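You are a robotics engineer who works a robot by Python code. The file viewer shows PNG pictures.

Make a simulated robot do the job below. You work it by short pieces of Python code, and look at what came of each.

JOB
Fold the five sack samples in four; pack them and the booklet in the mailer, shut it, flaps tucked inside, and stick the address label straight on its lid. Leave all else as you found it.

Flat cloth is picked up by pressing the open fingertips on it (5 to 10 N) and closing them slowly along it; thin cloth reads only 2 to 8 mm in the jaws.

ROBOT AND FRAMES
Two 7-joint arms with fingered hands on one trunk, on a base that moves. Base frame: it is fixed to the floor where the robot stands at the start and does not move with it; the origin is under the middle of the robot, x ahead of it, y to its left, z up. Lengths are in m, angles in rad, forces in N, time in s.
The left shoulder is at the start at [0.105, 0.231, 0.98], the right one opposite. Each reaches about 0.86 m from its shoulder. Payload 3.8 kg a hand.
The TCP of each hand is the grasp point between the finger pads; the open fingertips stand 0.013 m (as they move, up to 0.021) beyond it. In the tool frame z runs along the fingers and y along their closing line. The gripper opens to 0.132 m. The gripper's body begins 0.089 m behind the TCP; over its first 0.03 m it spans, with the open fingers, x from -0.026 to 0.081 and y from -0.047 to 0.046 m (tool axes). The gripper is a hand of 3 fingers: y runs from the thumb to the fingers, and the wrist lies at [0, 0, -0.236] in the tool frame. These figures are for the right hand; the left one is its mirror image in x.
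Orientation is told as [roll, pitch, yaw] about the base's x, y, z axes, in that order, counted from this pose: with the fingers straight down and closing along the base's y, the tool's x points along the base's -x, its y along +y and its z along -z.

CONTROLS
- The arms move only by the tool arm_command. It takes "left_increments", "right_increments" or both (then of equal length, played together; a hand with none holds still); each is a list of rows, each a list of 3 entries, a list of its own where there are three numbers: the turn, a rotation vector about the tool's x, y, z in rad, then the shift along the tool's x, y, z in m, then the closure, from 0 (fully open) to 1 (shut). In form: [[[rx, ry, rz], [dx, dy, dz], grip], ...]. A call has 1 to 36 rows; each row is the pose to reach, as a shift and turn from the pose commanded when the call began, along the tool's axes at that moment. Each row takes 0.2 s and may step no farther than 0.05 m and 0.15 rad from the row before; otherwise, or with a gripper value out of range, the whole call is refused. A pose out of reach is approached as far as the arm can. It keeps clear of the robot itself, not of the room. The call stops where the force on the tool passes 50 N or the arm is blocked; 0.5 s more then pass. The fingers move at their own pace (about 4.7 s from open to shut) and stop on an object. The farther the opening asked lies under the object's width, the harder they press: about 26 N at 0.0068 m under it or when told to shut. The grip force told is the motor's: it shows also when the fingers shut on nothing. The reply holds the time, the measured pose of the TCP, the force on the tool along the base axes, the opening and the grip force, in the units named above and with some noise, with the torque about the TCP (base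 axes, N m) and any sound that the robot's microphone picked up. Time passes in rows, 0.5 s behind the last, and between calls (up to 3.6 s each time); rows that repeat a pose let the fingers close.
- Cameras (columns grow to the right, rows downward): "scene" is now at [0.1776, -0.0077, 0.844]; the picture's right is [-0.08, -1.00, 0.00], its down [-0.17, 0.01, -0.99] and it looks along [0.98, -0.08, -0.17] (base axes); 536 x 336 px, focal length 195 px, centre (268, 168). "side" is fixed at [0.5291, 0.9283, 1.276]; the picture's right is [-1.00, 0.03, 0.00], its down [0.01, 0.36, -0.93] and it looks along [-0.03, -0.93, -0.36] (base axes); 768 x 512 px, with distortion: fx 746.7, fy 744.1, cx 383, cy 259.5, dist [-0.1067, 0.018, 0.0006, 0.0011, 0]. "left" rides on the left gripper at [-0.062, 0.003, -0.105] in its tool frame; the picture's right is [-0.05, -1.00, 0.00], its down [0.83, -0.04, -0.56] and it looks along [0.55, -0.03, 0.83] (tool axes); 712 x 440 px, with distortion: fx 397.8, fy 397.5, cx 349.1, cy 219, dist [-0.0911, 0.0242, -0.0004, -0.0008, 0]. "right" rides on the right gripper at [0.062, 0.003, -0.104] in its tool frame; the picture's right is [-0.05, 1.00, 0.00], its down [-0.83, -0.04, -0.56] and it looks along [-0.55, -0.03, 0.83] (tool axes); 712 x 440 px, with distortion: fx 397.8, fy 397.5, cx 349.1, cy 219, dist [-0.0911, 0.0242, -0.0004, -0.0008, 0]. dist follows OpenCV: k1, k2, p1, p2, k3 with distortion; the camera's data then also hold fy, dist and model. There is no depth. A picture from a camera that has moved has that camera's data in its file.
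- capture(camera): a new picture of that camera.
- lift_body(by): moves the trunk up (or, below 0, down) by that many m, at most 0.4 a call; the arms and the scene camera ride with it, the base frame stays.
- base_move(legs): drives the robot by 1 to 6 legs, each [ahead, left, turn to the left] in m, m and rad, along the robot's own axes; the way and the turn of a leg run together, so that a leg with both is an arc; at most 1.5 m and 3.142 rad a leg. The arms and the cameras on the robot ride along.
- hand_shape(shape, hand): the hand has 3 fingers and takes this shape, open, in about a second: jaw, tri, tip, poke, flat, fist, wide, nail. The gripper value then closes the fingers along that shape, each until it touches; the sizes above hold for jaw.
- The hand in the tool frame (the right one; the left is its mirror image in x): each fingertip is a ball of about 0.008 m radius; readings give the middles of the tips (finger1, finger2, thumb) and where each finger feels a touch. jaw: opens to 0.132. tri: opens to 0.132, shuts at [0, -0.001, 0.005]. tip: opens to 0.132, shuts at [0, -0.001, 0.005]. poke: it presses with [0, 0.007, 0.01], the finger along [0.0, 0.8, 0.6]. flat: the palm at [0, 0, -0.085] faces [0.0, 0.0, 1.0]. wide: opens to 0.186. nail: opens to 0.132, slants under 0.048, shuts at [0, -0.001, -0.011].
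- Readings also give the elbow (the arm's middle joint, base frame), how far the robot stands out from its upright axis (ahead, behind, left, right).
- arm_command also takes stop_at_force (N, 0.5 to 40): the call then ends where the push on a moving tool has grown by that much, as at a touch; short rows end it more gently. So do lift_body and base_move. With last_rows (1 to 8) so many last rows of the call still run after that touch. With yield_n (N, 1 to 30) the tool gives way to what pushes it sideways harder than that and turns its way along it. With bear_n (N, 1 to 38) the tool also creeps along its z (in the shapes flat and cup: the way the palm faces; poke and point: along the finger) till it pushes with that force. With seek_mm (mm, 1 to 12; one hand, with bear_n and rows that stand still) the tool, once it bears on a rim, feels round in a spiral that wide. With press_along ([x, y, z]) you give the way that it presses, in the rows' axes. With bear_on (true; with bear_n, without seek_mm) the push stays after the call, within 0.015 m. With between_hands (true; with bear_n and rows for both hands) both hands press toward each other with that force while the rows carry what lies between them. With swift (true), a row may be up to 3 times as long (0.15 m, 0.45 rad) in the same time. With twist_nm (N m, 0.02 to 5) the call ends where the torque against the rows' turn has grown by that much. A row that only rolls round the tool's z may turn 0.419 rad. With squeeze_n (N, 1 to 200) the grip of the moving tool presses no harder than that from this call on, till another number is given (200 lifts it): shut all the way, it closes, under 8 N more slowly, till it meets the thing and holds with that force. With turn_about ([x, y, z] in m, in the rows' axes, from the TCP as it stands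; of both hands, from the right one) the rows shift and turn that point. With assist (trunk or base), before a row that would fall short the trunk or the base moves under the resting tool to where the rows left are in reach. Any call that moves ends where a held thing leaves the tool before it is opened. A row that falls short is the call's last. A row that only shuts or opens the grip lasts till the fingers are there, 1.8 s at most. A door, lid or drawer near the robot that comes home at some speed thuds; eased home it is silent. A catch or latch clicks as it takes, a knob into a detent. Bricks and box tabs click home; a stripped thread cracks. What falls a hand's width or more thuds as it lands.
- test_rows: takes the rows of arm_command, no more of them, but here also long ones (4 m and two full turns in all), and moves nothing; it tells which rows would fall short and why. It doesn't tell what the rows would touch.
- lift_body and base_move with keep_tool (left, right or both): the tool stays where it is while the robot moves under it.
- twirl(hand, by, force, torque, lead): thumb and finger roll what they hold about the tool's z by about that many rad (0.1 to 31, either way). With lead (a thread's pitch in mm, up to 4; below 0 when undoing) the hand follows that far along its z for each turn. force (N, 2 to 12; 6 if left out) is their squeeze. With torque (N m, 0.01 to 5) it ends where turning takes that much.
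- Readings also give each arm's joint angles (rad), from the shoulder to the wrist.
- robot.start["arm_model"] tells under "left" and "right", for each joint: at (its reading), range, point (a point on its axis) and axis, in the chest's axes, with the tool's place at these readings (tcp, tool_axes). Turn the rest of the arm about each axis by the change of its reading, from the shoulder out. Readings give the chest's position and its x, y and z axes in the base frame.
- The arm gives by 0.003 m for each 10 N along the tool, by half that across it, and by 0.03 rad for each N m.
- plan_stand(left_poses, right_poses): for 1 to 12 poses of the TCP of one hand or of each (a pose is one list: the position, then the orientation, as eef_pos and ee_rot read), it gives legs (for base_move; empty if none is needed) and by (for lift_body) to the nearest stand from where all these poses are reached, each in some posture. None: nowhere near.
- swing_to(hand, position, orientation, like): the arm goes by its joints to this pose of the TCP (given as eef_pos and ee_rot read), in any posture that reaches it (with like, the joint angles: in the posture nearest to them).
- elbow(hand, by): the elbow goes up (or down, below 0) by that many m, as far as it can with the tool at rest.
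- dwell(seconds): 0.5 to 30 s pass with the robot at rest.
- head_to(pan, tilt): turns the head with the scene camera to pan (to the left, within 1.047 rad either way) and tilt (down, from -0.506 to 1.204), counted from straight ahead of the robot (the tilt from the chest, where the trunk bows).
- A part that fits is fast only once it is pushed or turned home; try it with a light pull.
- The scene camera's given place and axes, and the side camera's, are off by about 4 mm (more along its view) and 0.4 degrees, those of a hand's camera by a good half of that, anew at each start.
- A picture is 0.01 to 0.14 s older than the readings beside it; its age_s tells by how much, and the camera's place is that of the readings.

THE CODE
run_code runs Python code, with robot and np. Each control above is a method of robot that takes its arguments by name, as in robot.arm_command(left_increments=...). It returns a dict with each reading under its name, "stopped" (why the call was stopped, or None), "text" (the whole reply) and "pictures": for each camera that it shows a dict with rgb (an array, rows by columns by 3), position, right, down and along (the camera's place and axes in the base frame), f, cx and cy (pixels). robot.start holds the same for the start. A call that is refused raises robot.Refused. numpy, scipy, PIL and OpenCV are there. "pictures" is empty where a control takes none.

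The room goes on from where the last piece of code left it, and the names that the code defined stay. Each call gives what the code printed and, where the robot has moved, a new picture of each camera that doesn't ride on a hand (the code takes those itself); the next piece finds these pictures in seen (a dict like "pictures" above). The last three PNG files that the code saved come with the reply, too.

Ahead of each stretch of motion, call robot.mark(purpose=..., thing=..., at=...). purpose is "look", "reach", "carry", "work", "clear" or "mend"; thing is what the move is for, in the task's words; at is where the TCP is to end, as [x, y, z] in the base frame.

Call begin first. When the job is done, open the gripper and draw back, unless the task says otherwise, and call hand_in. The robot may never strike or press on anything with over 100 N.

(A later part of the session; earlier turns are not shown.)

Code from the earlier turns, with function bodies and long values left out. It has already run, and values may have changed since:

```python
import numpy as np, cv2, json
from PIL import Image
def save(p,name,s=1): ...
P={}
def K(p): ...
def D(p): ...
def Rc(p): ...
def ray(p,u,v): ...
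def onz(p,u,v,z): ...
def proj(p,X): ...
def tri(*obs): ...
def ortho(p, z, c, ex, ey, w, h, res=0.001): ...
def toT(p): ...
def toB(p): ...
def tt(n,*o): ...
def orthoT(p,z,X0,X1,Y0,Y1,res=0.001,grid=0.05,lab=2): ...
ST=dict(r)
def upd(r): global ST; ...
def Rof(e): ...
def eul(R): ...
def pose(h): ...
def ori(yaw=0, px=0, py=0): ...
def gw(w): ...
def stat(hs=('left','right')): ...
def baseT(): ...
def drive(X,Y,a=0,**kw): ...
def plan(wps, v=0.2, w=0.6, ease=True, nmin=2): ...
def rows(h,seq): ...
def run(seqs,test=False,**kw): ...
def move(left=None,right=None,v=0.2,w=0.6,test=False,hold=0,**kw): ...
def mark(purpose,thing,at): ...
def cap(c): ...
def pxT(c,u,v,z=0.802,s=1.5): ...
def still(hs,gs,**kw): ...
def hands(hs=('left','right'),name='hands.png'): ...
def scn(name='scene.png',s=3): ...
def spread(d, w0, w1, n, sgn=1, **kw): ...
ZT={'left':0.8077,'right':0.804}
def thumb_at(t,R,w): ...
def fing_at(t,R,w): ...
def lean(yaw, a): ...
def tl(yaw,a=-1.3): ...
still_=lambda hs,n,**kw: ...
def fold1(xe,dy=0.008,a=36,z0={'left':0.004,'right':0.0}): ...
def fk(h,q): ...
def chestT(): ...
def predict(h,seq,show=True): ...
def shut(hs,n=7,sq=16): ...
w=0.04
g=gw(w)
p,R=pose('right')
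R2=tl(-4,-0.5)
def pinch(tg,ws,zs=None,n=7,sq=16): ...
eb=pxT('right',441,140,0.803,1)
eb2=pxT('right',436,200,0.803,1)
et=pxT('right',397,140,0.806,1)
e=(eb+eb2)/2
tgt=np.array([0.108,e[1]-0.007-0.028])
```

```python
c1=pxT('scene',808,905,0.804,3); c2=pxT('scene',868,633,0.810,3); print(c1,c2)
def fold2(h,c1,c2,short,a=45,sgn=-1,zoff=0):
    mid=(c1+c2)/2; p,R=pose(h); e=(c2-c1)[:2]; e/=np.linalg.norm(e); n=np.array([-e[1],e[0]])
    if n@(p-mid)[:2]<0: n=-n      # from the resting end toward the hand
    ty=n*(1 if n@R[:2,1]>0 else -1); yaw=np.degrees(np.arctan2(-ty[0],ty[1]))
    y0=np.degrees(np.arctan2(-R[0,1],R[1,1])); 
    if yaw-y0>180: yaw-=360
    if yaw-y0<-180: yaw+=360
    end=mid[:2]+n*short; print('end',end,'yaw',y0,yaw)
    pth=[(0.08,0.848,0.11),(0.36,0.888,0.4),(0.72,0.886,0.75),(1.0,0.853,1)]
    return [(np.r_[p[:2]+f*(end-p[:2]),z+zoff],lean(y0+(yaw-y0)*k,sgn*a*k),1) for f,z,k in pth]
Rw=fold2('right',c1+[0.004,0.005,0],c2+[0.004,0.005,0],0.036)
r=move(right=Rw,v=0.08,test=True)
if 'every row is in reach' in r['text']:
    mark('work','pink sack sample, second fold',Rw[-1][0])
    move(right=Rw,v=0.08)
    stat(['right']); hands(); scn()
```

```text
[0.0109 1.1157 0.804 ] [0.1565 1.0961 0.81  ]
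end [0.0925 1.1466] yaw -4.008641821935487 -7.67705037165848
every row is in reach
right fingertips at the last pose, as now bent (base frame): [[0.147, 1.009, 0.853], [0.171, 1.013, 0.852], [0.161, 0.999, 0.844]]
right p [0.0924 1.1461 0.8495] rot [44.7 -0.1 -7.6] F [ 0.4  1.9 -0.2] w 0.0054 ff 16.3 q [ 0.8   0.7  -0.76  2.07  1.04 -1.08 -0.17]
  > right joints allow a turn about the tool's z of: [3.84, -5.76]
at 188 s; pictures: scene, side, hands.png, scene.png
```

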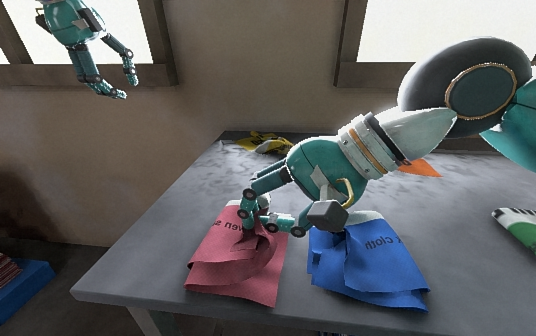

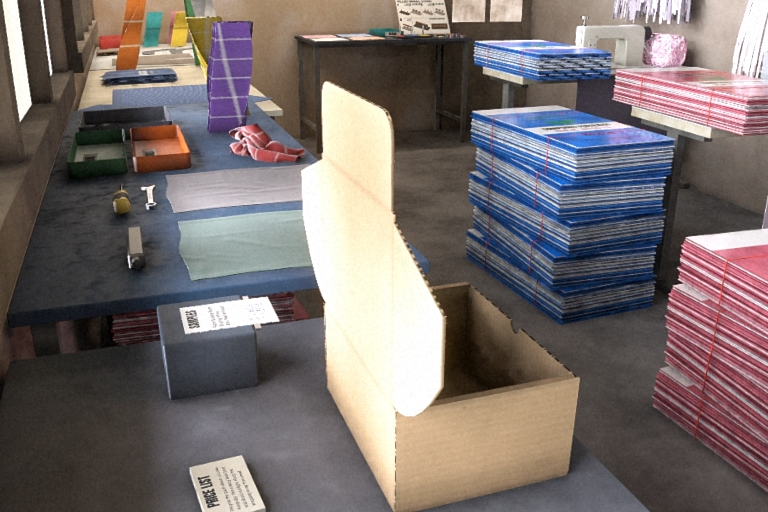

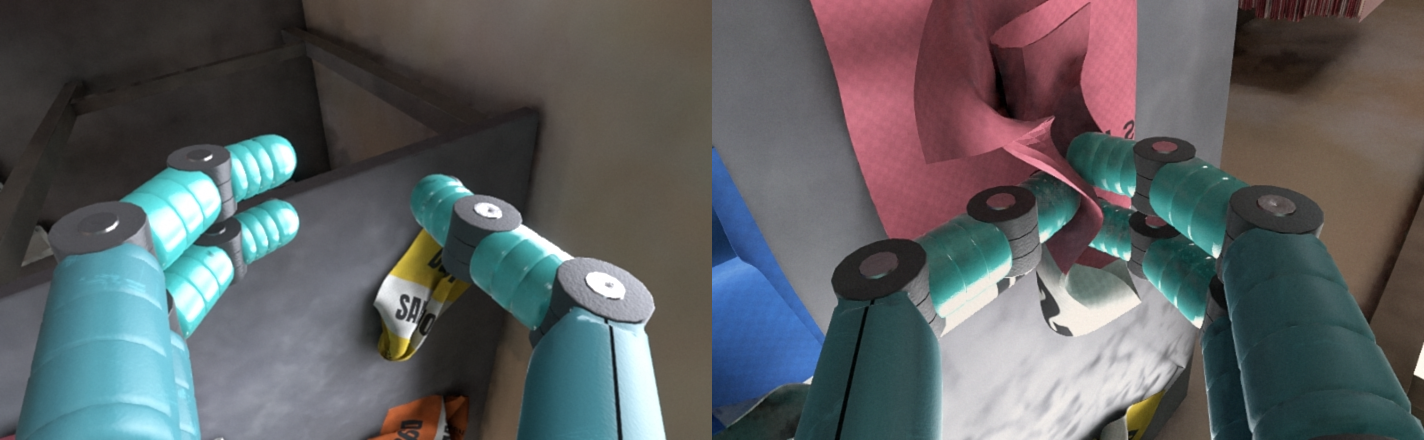

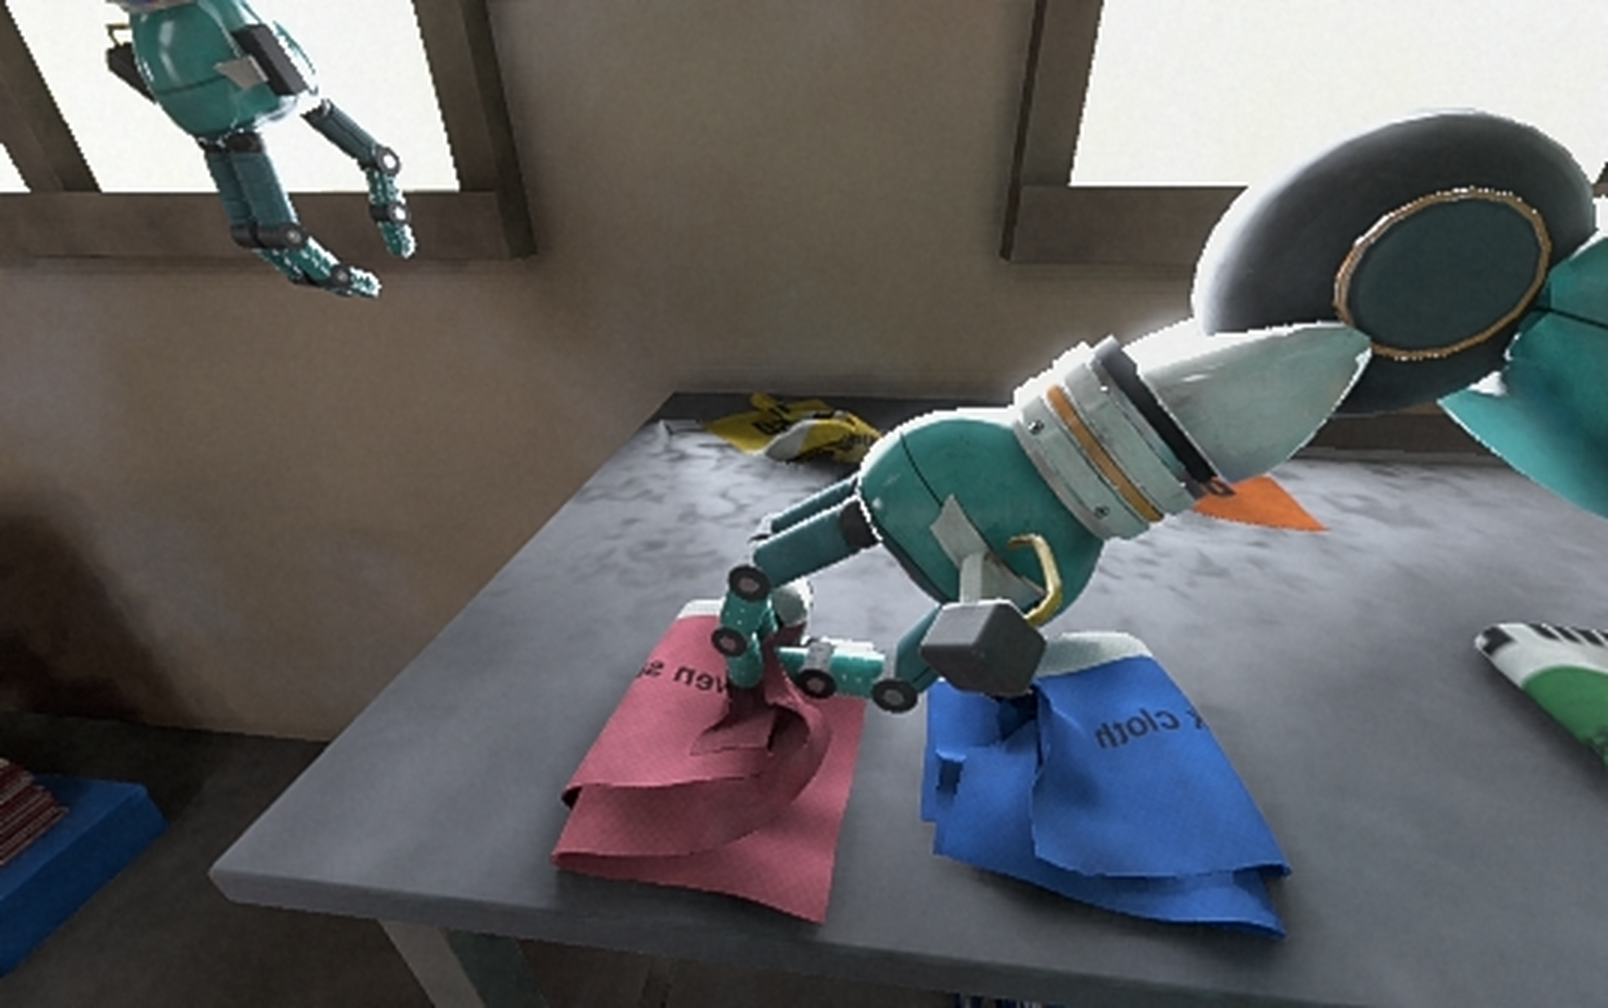

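```python
p,R=pose('right'); d=-ori(-7.6)[:,1]
mark('clear','pink sack sample',p+d*0.03+[0,0,0.06])
g=gw(0.035)
run({'right':[(p,R,g)]*3+[(p+d*0.005*k+[0,0,0.0015*k],R,g) for k in range(1,5)]})
g=gw(0.045)
move(right=[(p+d*0.036+[0,0,0.02],lean(-5,-35),g),([0.09,1.14,0.895],lean(35,-10),g),([0.095,1.185,0.875],tl(80,-0.7),g)],v=0.12)
stat(['right']); hands(); scn()
```

```text
right p [0.0953 1.1849 0.8754] rot [ 1.1 -0.2 79.8] F [-0.   0.2 -0.2] w 0.0447 ff 0.0 q [ 1.51  0.38 -1.15  1.61  1.33 -1.66 -1.37]
  > right joints allow a turn about the tool's z of: [4.538, -1.571]
at 194 s; pictures: scene, side, hands.png, scene.png
```

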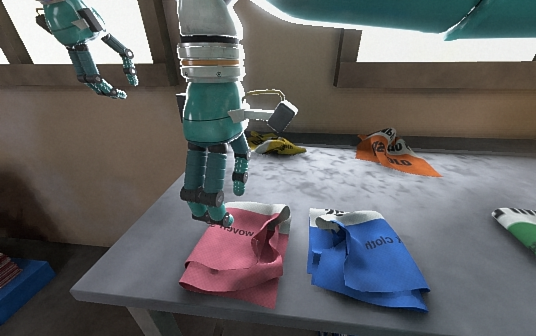

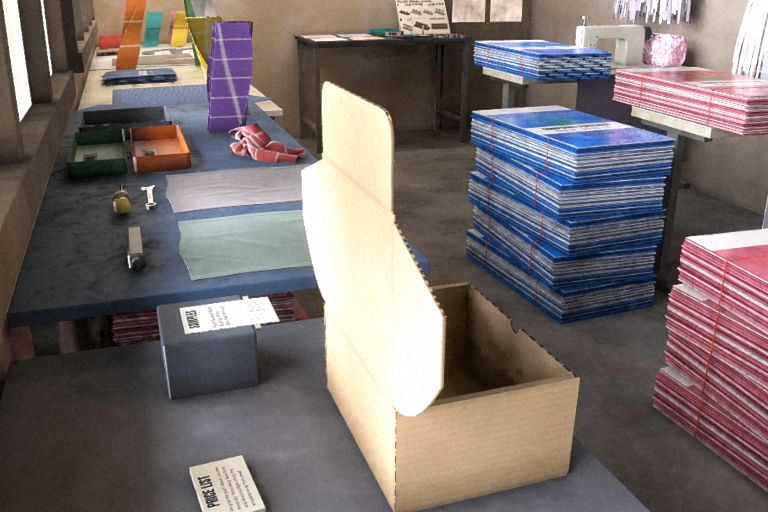

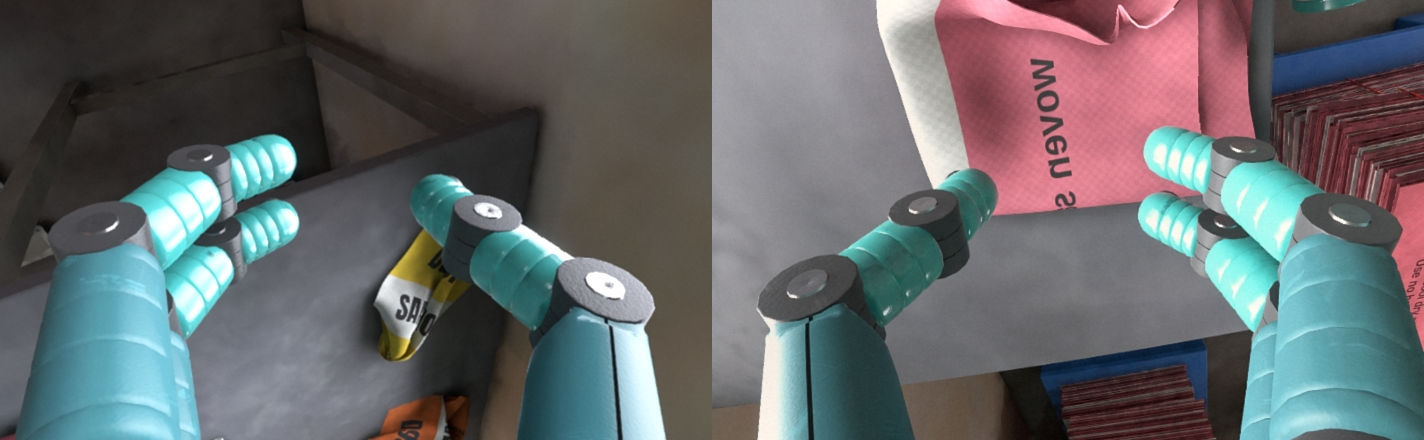

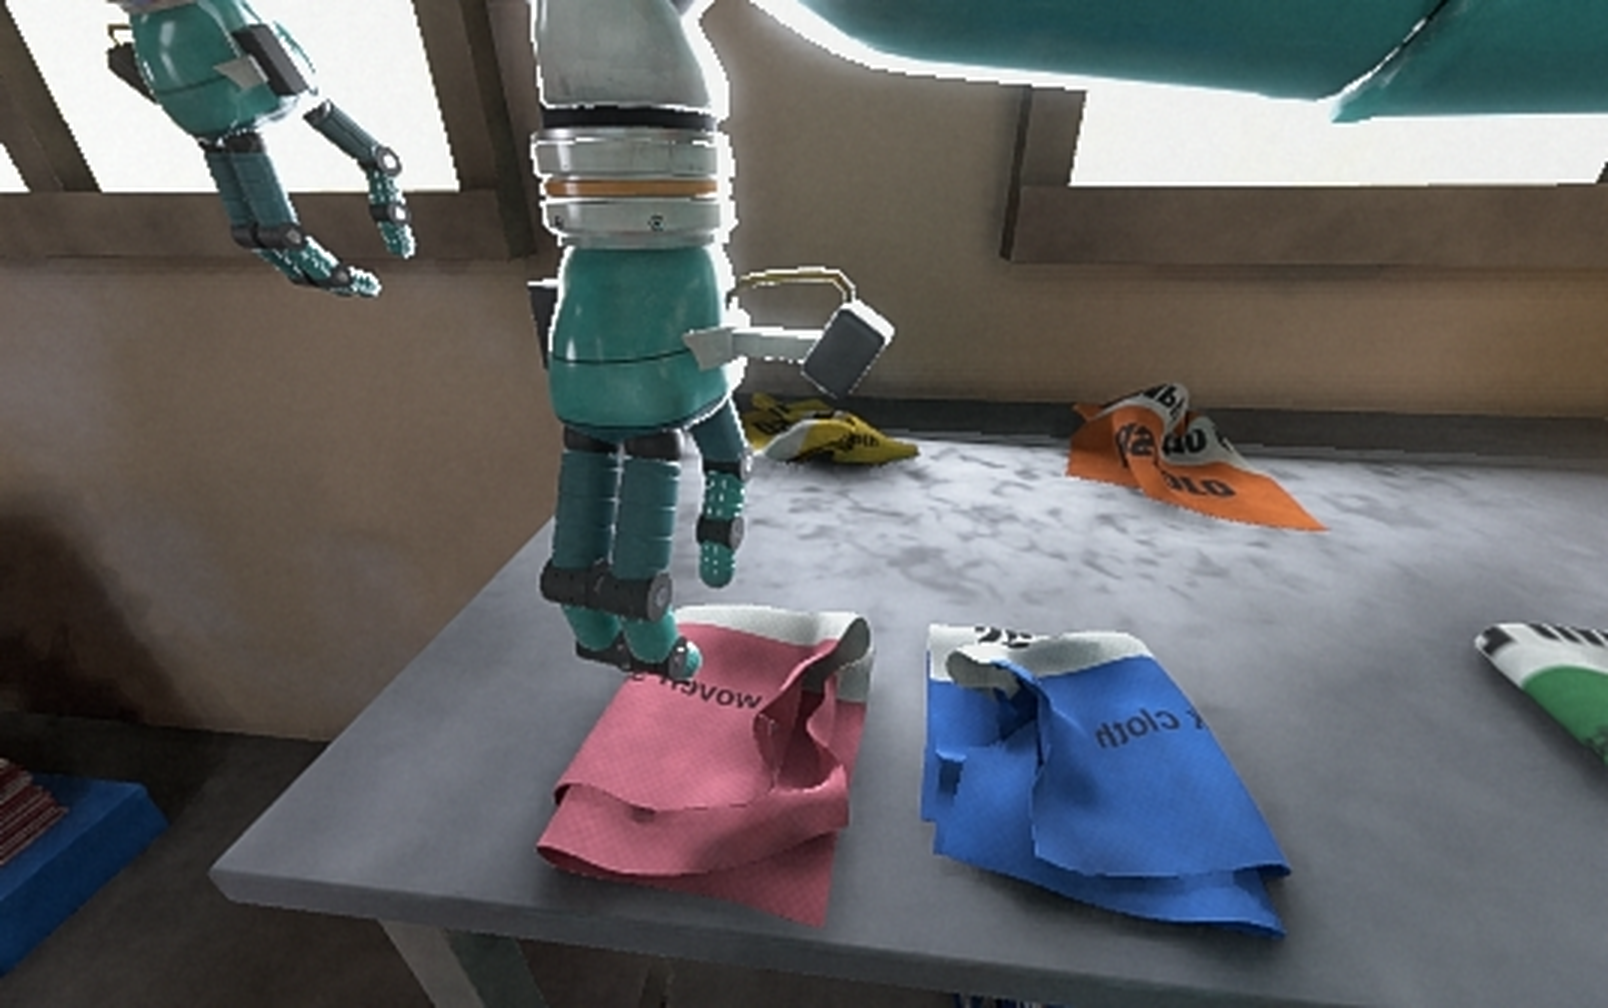

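```python
mark('work','pink sack sample, smooth the top edge',[0.085,1.11,0.823])
Rs=tl(82,-0.7)
Rw=[([0.092,1.182,0.845],Rs,g),([0.09,1.175,0.825],Rs,g),([0.088,1.155,0.822],Rs,g),([0.083,1.108,0.822],Rs,g)]
move(right=Rw,v=[0.1,0.08,0.05,0.05])
stat(['right']); hands(); scn()
```

```text
right p [0.0829 1.108  0.8224] rot [ 0.4  0.1 82.1] F [0.1 0.3 0.1] w 0.0447 ff 0.1 q [ 1.36  0.57 -1.22  1.83  1.24 -1.6  -1.39]
  > right joints allow a turn about the tool's z of: [4.538, -1.571]
at 196 s; pictures: scene, side, hands.png, scene.png
```

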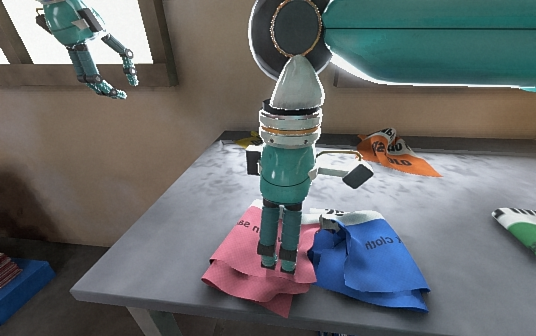

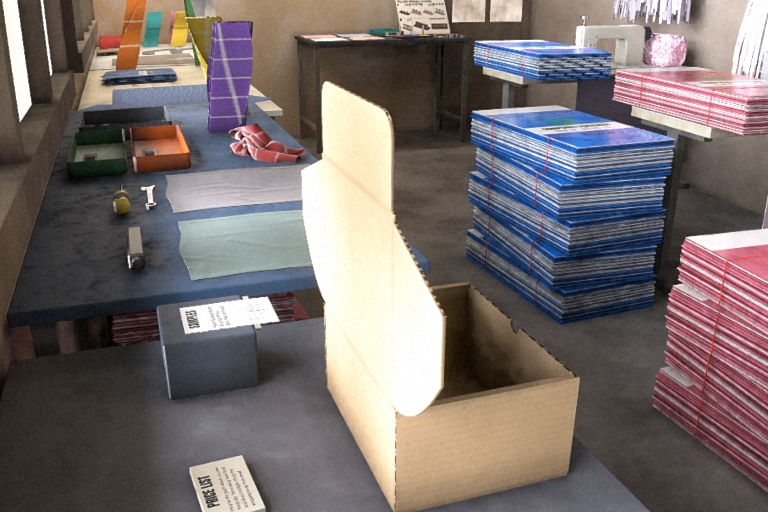

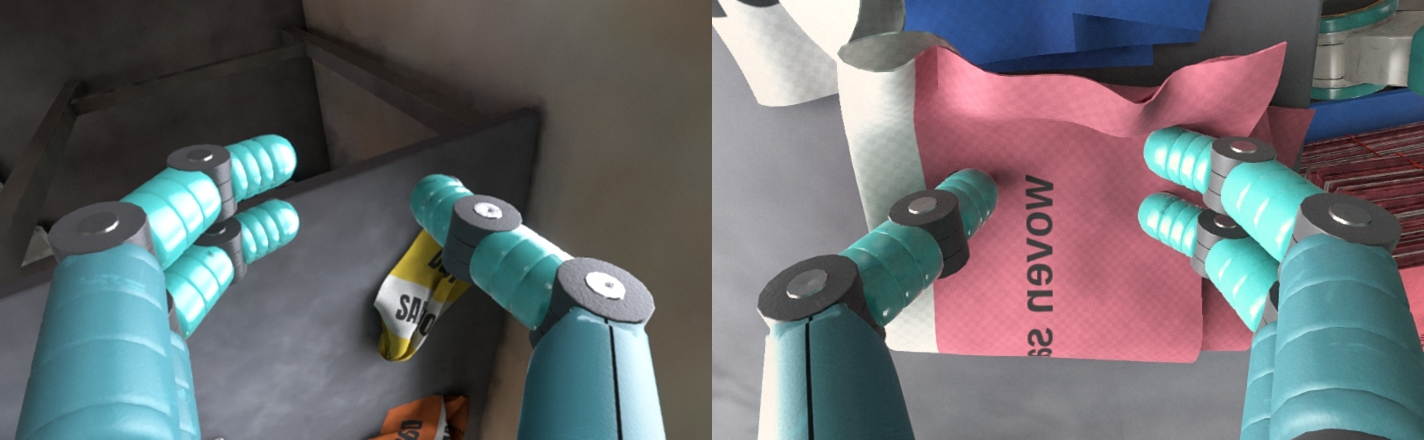

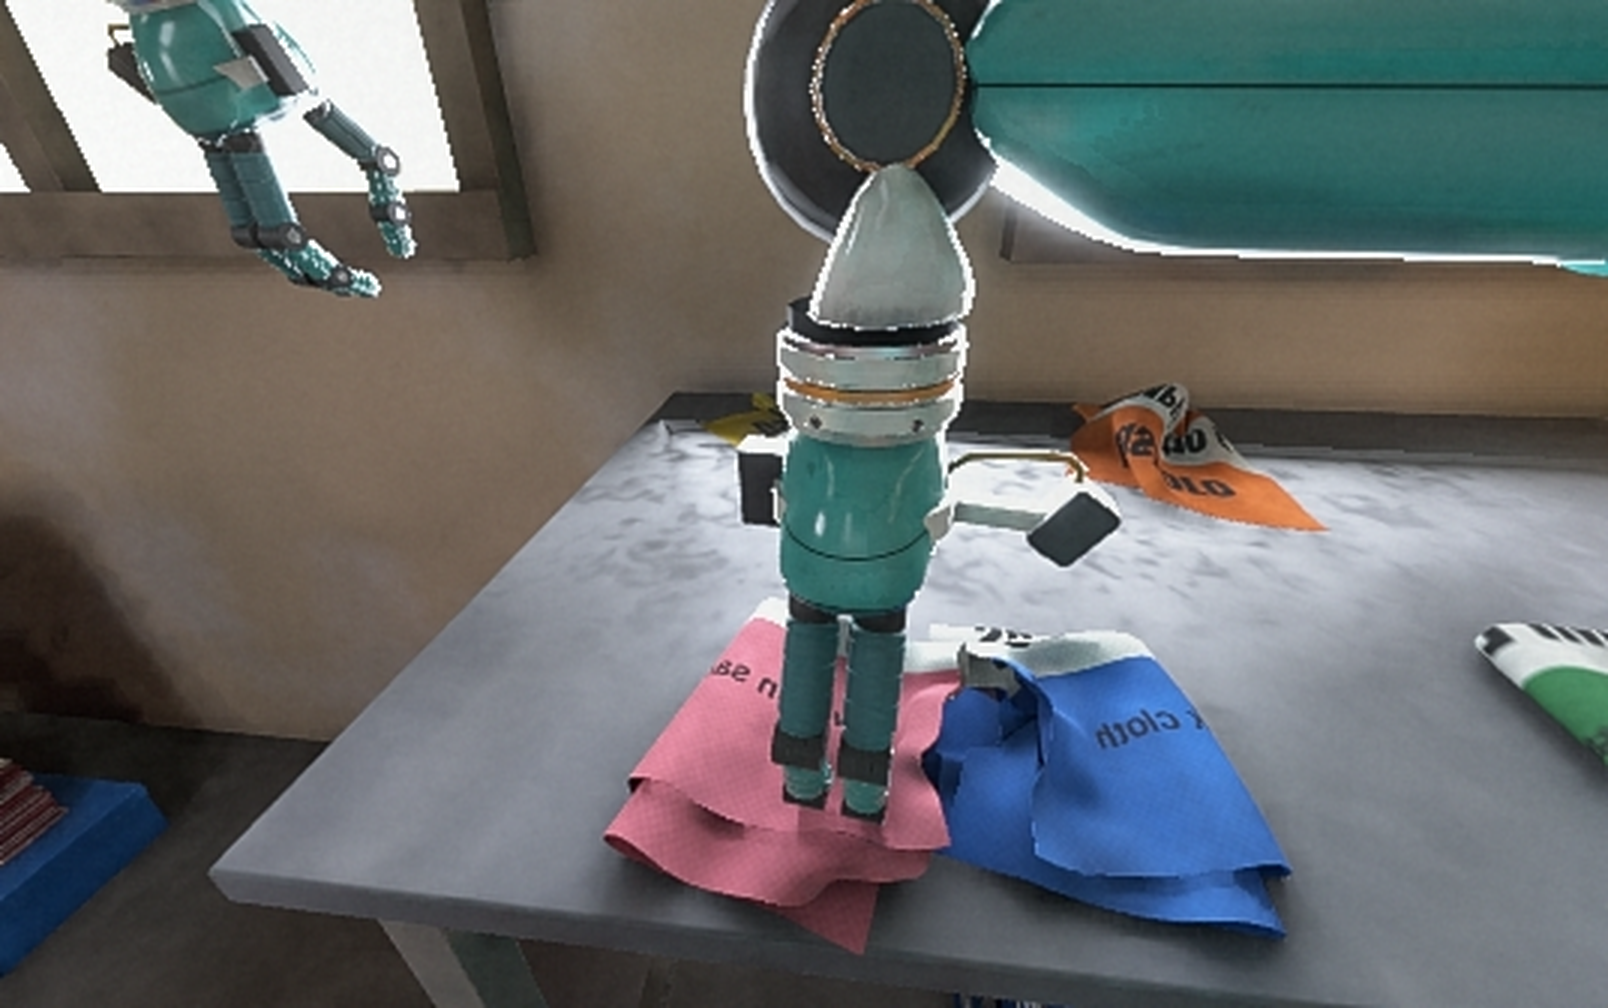

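```python
mark('mend','pink sack sample, even the top',[0.085,1.135,0.823])
move(right=[([0.082,1.135,0.8215],tl(86,-0.7),g)],v=0.04)
stat(['right']); hands(); scn()
```

```text
right p [0.0826 1.135  0.8216] rot [ 0.6 -0.3 85.8] F [-0.1 -0.5 -0.3] w 0.0447 ff 0.1 q [ 1.39  0.5  -1.23  1.76  1.24 -1.59 -1.45]
  > right joints allow a turn about the tool's z of: [4.712, -1.571]
at 198 s; pictures: scene, side, hands.png, scene.png
```

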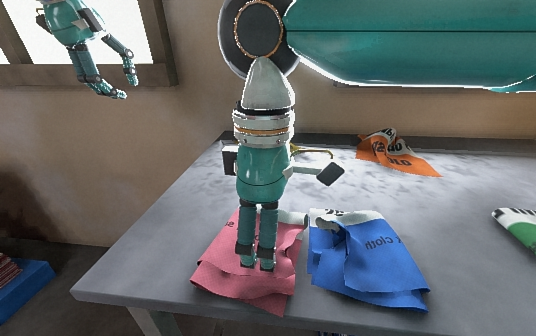

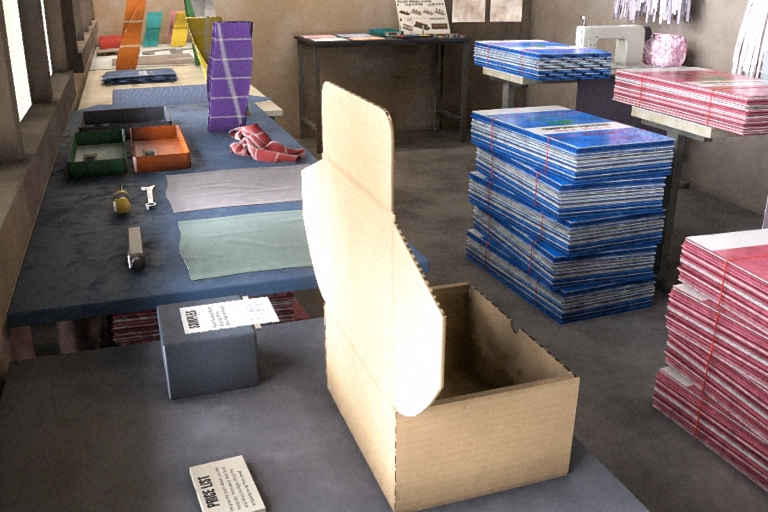

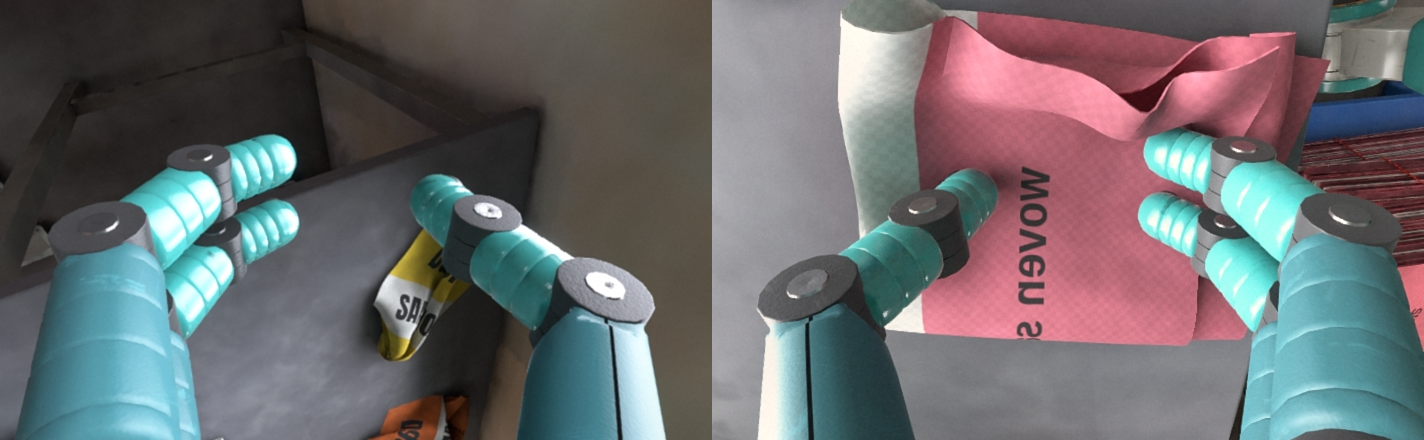

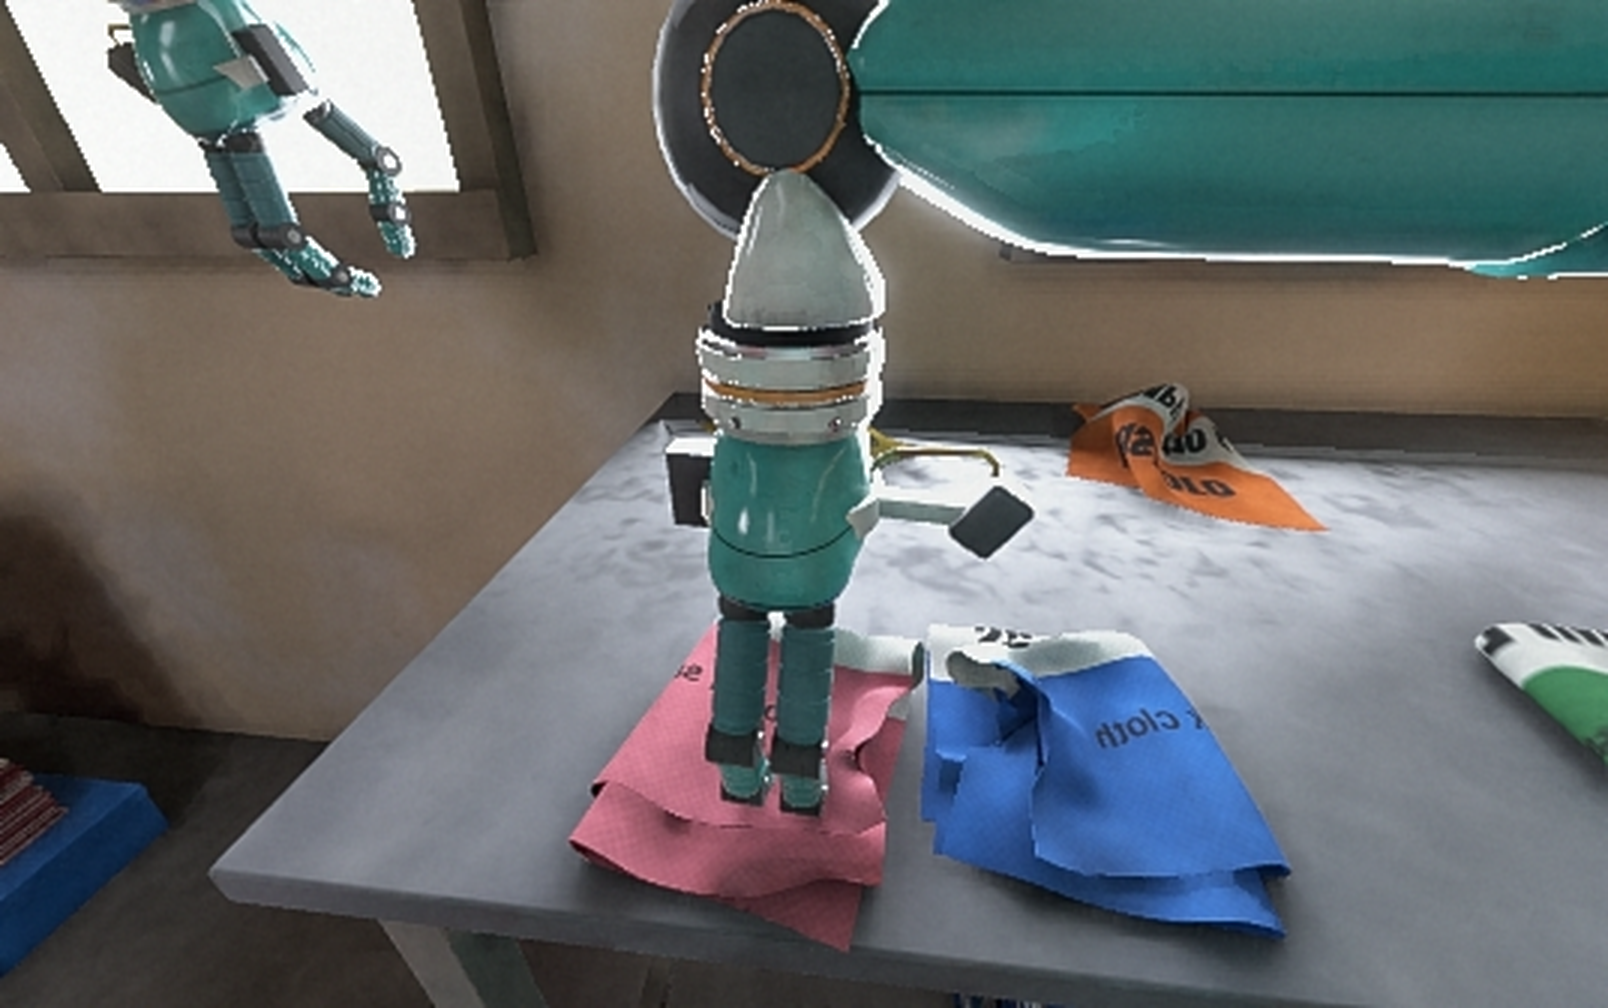

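```python
mark('work','pink sack sample, press and move aside',[0.1,1.2,0.817])
move(right=[([0.0826,1.135,0.8185],None,None)],v=0.03)
still_(['right'],2,bear_n=5)
p,R=pose('right')
move(right=[([0.103,1.205,p[2]],tl(98,-0.7),g)],v=0.07,bear_n=5)
stat(['right'])
mark('work','blue sack sample, smooth the top edge',[0.1,1.04,0.823])
Rs=tl(95,-0.7)
Rw=[([0.103,1.2,0.855],None,g),([0.10,1.09,0.885],Rs,g),([0.098,0.985,0.87],Rs,g),([0.098,0.972,0.845],Rs,g)]
move(right=Rw,v=0.15)
stat(['right']); hands(); scn()
```

```text
right p [0.1024 1.205  0.819 ] rot [ 1.   0.4 98.3] F [-1.3 -1.3  5.5] w 0.0435 ff 0.1 q [ 1.48  0.28 -1.25  1.44  1.27 -1.56 -1.75]
  > right joints allow a turn about the tool's z of: [5.061, -1.222]
right p [0.0982 0.9719 0.8417] rot [ 0.5 -0.2 95.2] F [ 0.1 -0.4  0.2] w 0.0441 ff 0.1 q [ 1.24  0.98 -1.11  2.07  1.31 -1.56 -1.8 ]
  > right joints allow a turn about the tool's z of: [4.887, -1.222]
at 204 s; pictures: scene, side, hands.png, scene.png
```

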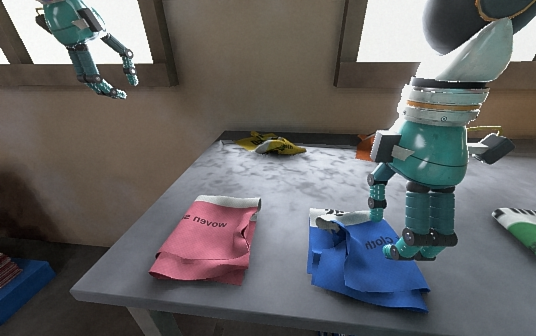

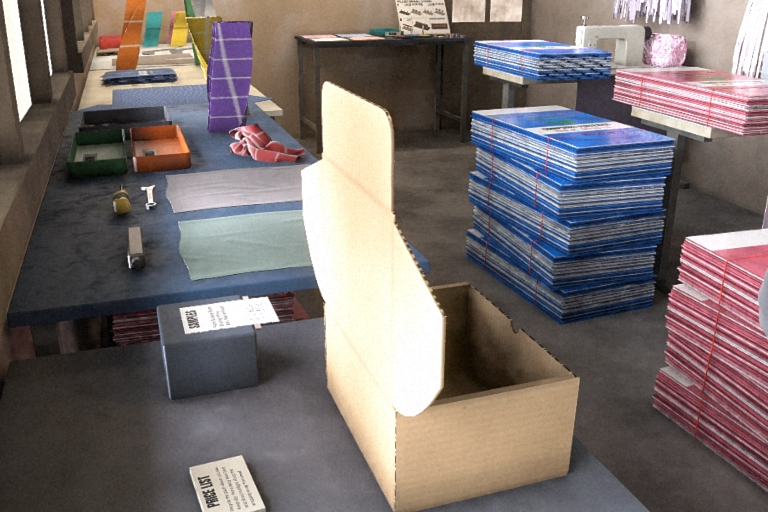

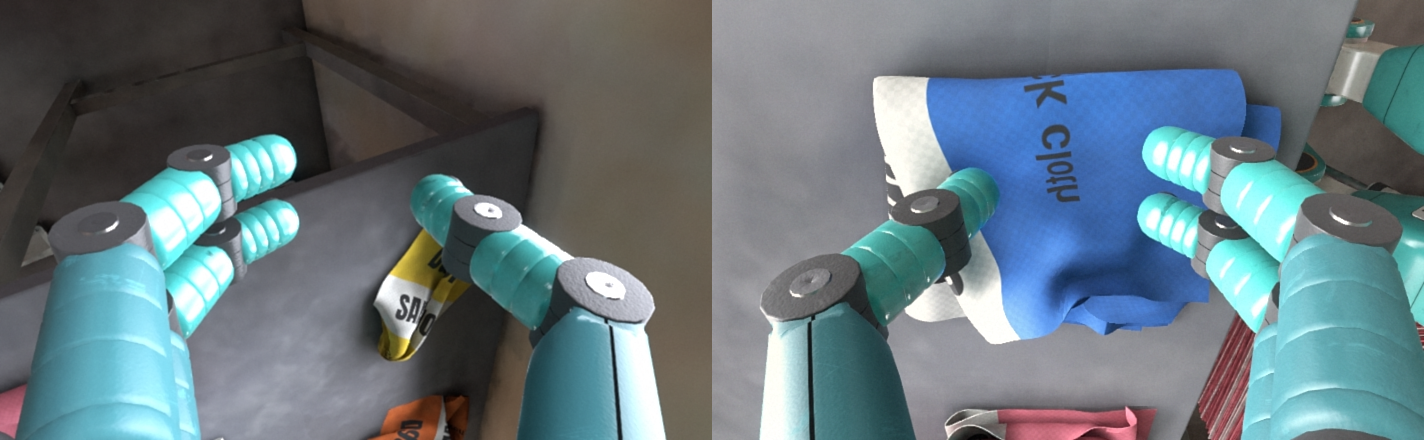

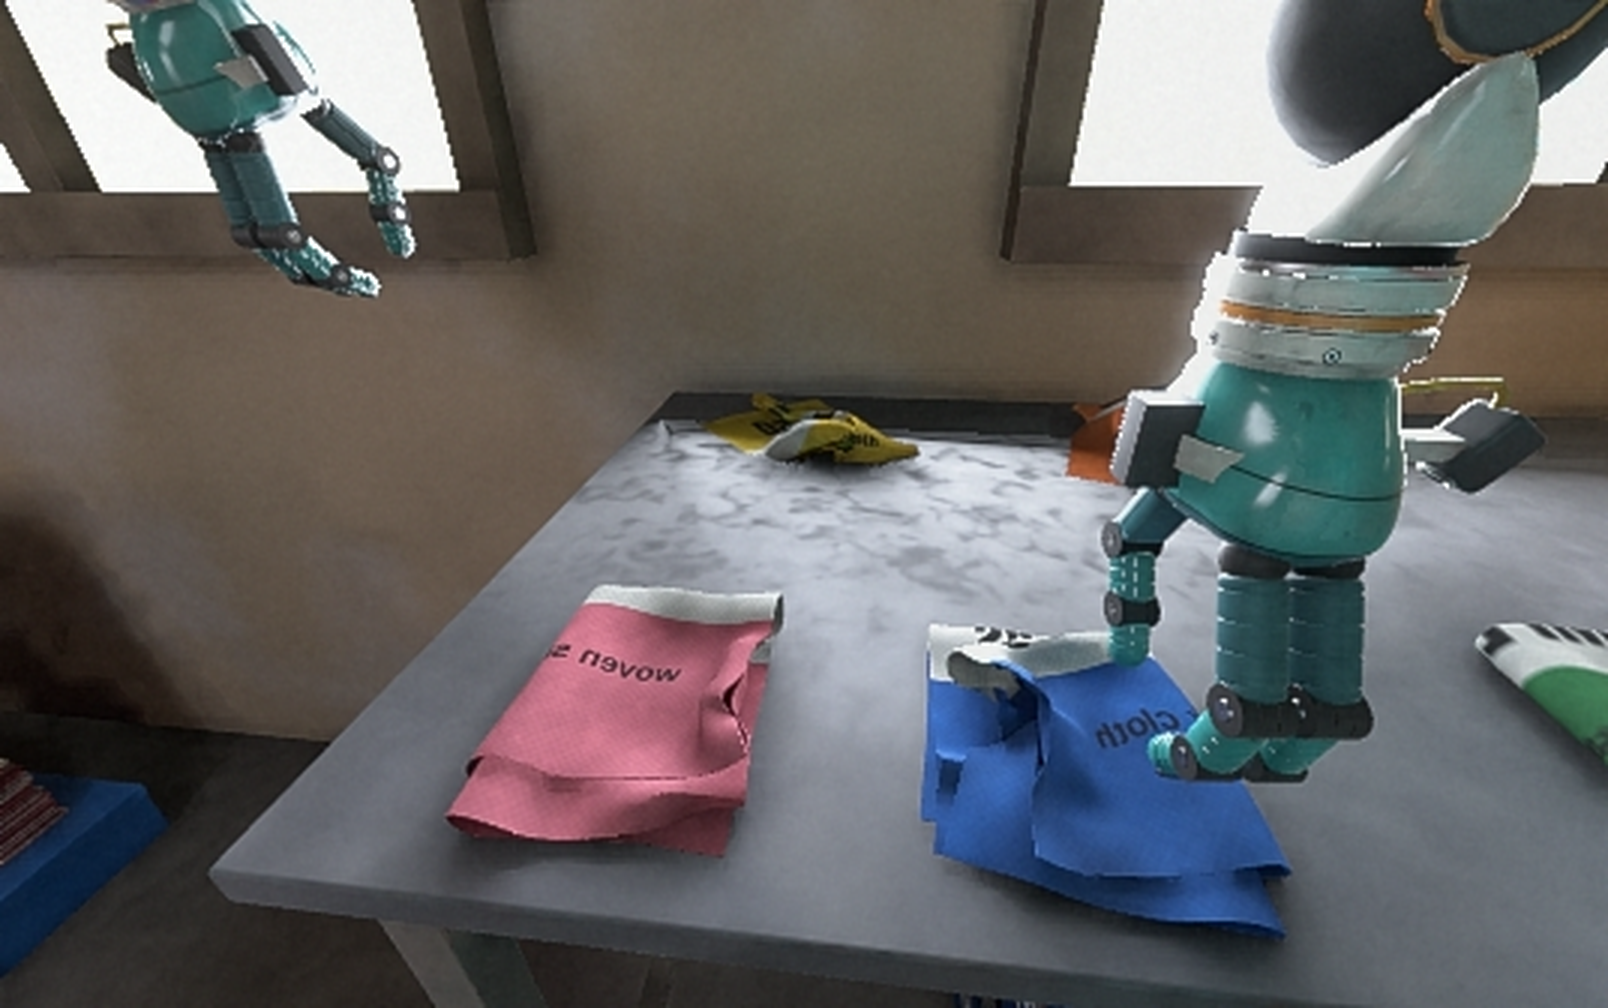

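```python
Rw=[([0.097,0.988,0.836],Rs,g),([0.098,0.998,0.8225],Rs,g),([0.108,1.032,0.8215],tl(92,-0.7),g)]
move(right=Rw,v=0.05)
stat(['right']); hands(); scn()
```

```text
right p [0.1079 1.0318 0.8219] rot [ 0.8  0.1 91.8] F [-0.4 -0.7 -0.1] w 0.0441 ff 0.0 q [ 1.28  0.78 -1.15  1.91  1.26 -1.58 -1.71]
  > right joints allow a turn about the tool's z of: [4.887, -1.222]
at 206 s; pictures: scene, side, hands.png, scene.png
```

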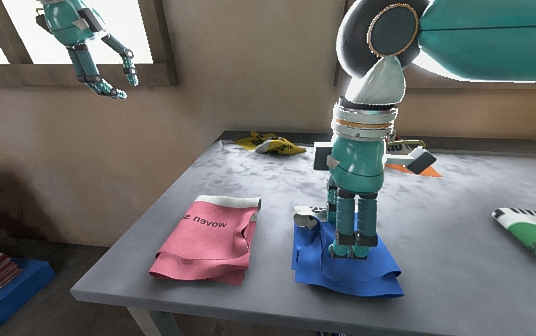

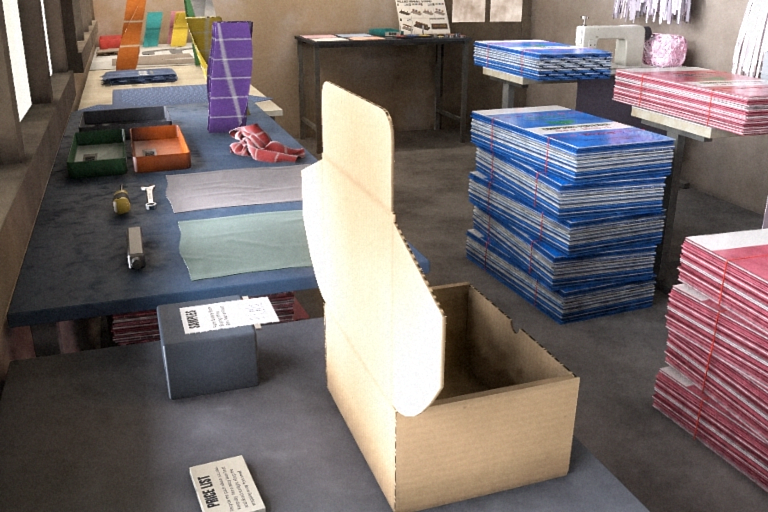

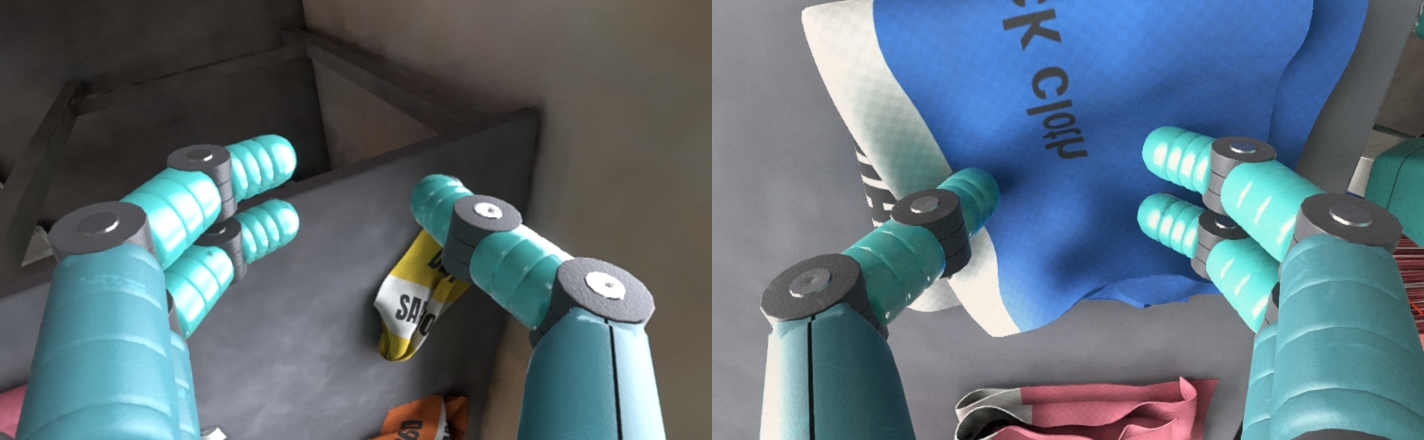

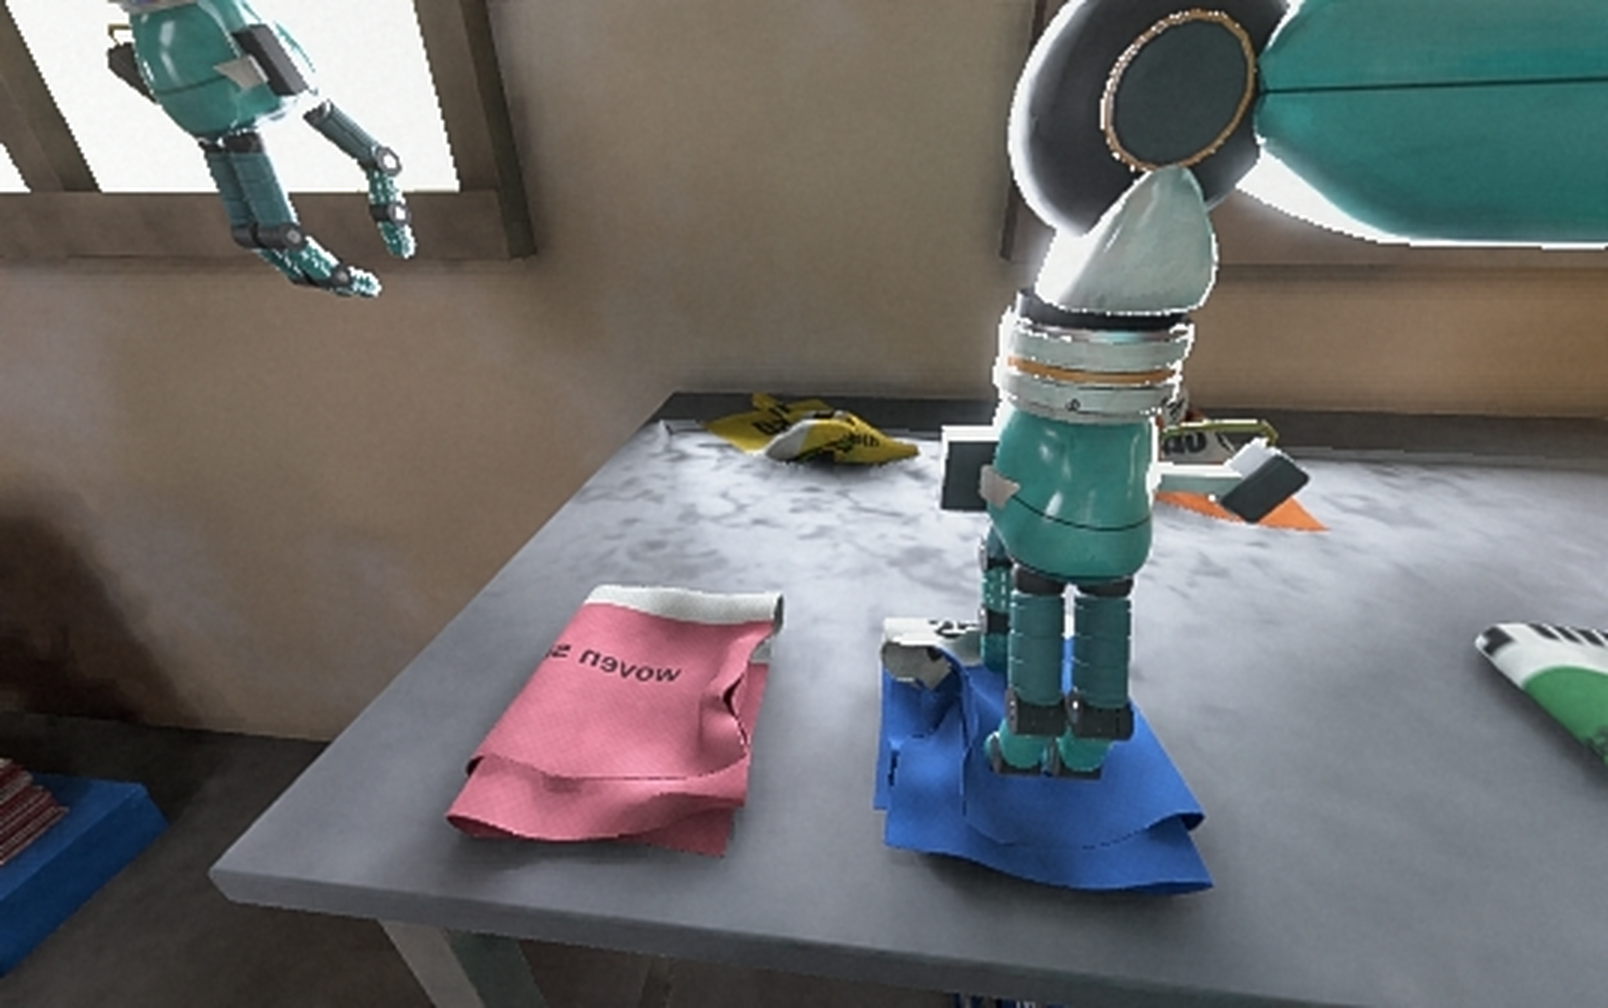

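```python
Rs=tl(92,-0.7)
Rw=[([0.106,1.034,0.838],Rs,g),([0.106,1.05,0.836],Rs,g),([0.107,1.063,0.826],Rs,g),([0.107,1.066,0.8195],Rs,g)]
move(right=Rw,v=0.05)
still_(['right'],3,bear_n=6)
stat(['right']); hands(name='h0.png')
mark('reach','yellow sack sample',[0.4,1.1,0.85])
move(right=[([0.108,1.064,0.85],None,g),([0.15,1.03,0.93],lean(80,8),g),([0.23,1.0,1.0],lean(70,25),g)],v=0.15)
stat(['right']); hands(); scn()
```

```text
right p [0.1072 1.0665 0.8183] rot [ 0.7 -0.1 91.9] F [-0.4 -1.8  8.5] w 0.045 ff 0.0 q [ 1.31  0.68 -1.17  1.84  1.24 -1.58 -1.68]
  > right joints allow a turn about the tool's z of: [4.887, -1.396]
right p [0.2302 1.0005 0.9972] rot [-24.9  -0.1  70.4] F [-0.1 -0.3  0.2] w 0.0453 ff 0.1 q [ 1.62  0.89 -1.12  1.88  1.18 -1.76 -1.41]
  > right joints allow a turn about the tool's z of: [4.538, -1.571]
at 211 s; pictures: scene, side, h0.png, hands.png, scene.png
```

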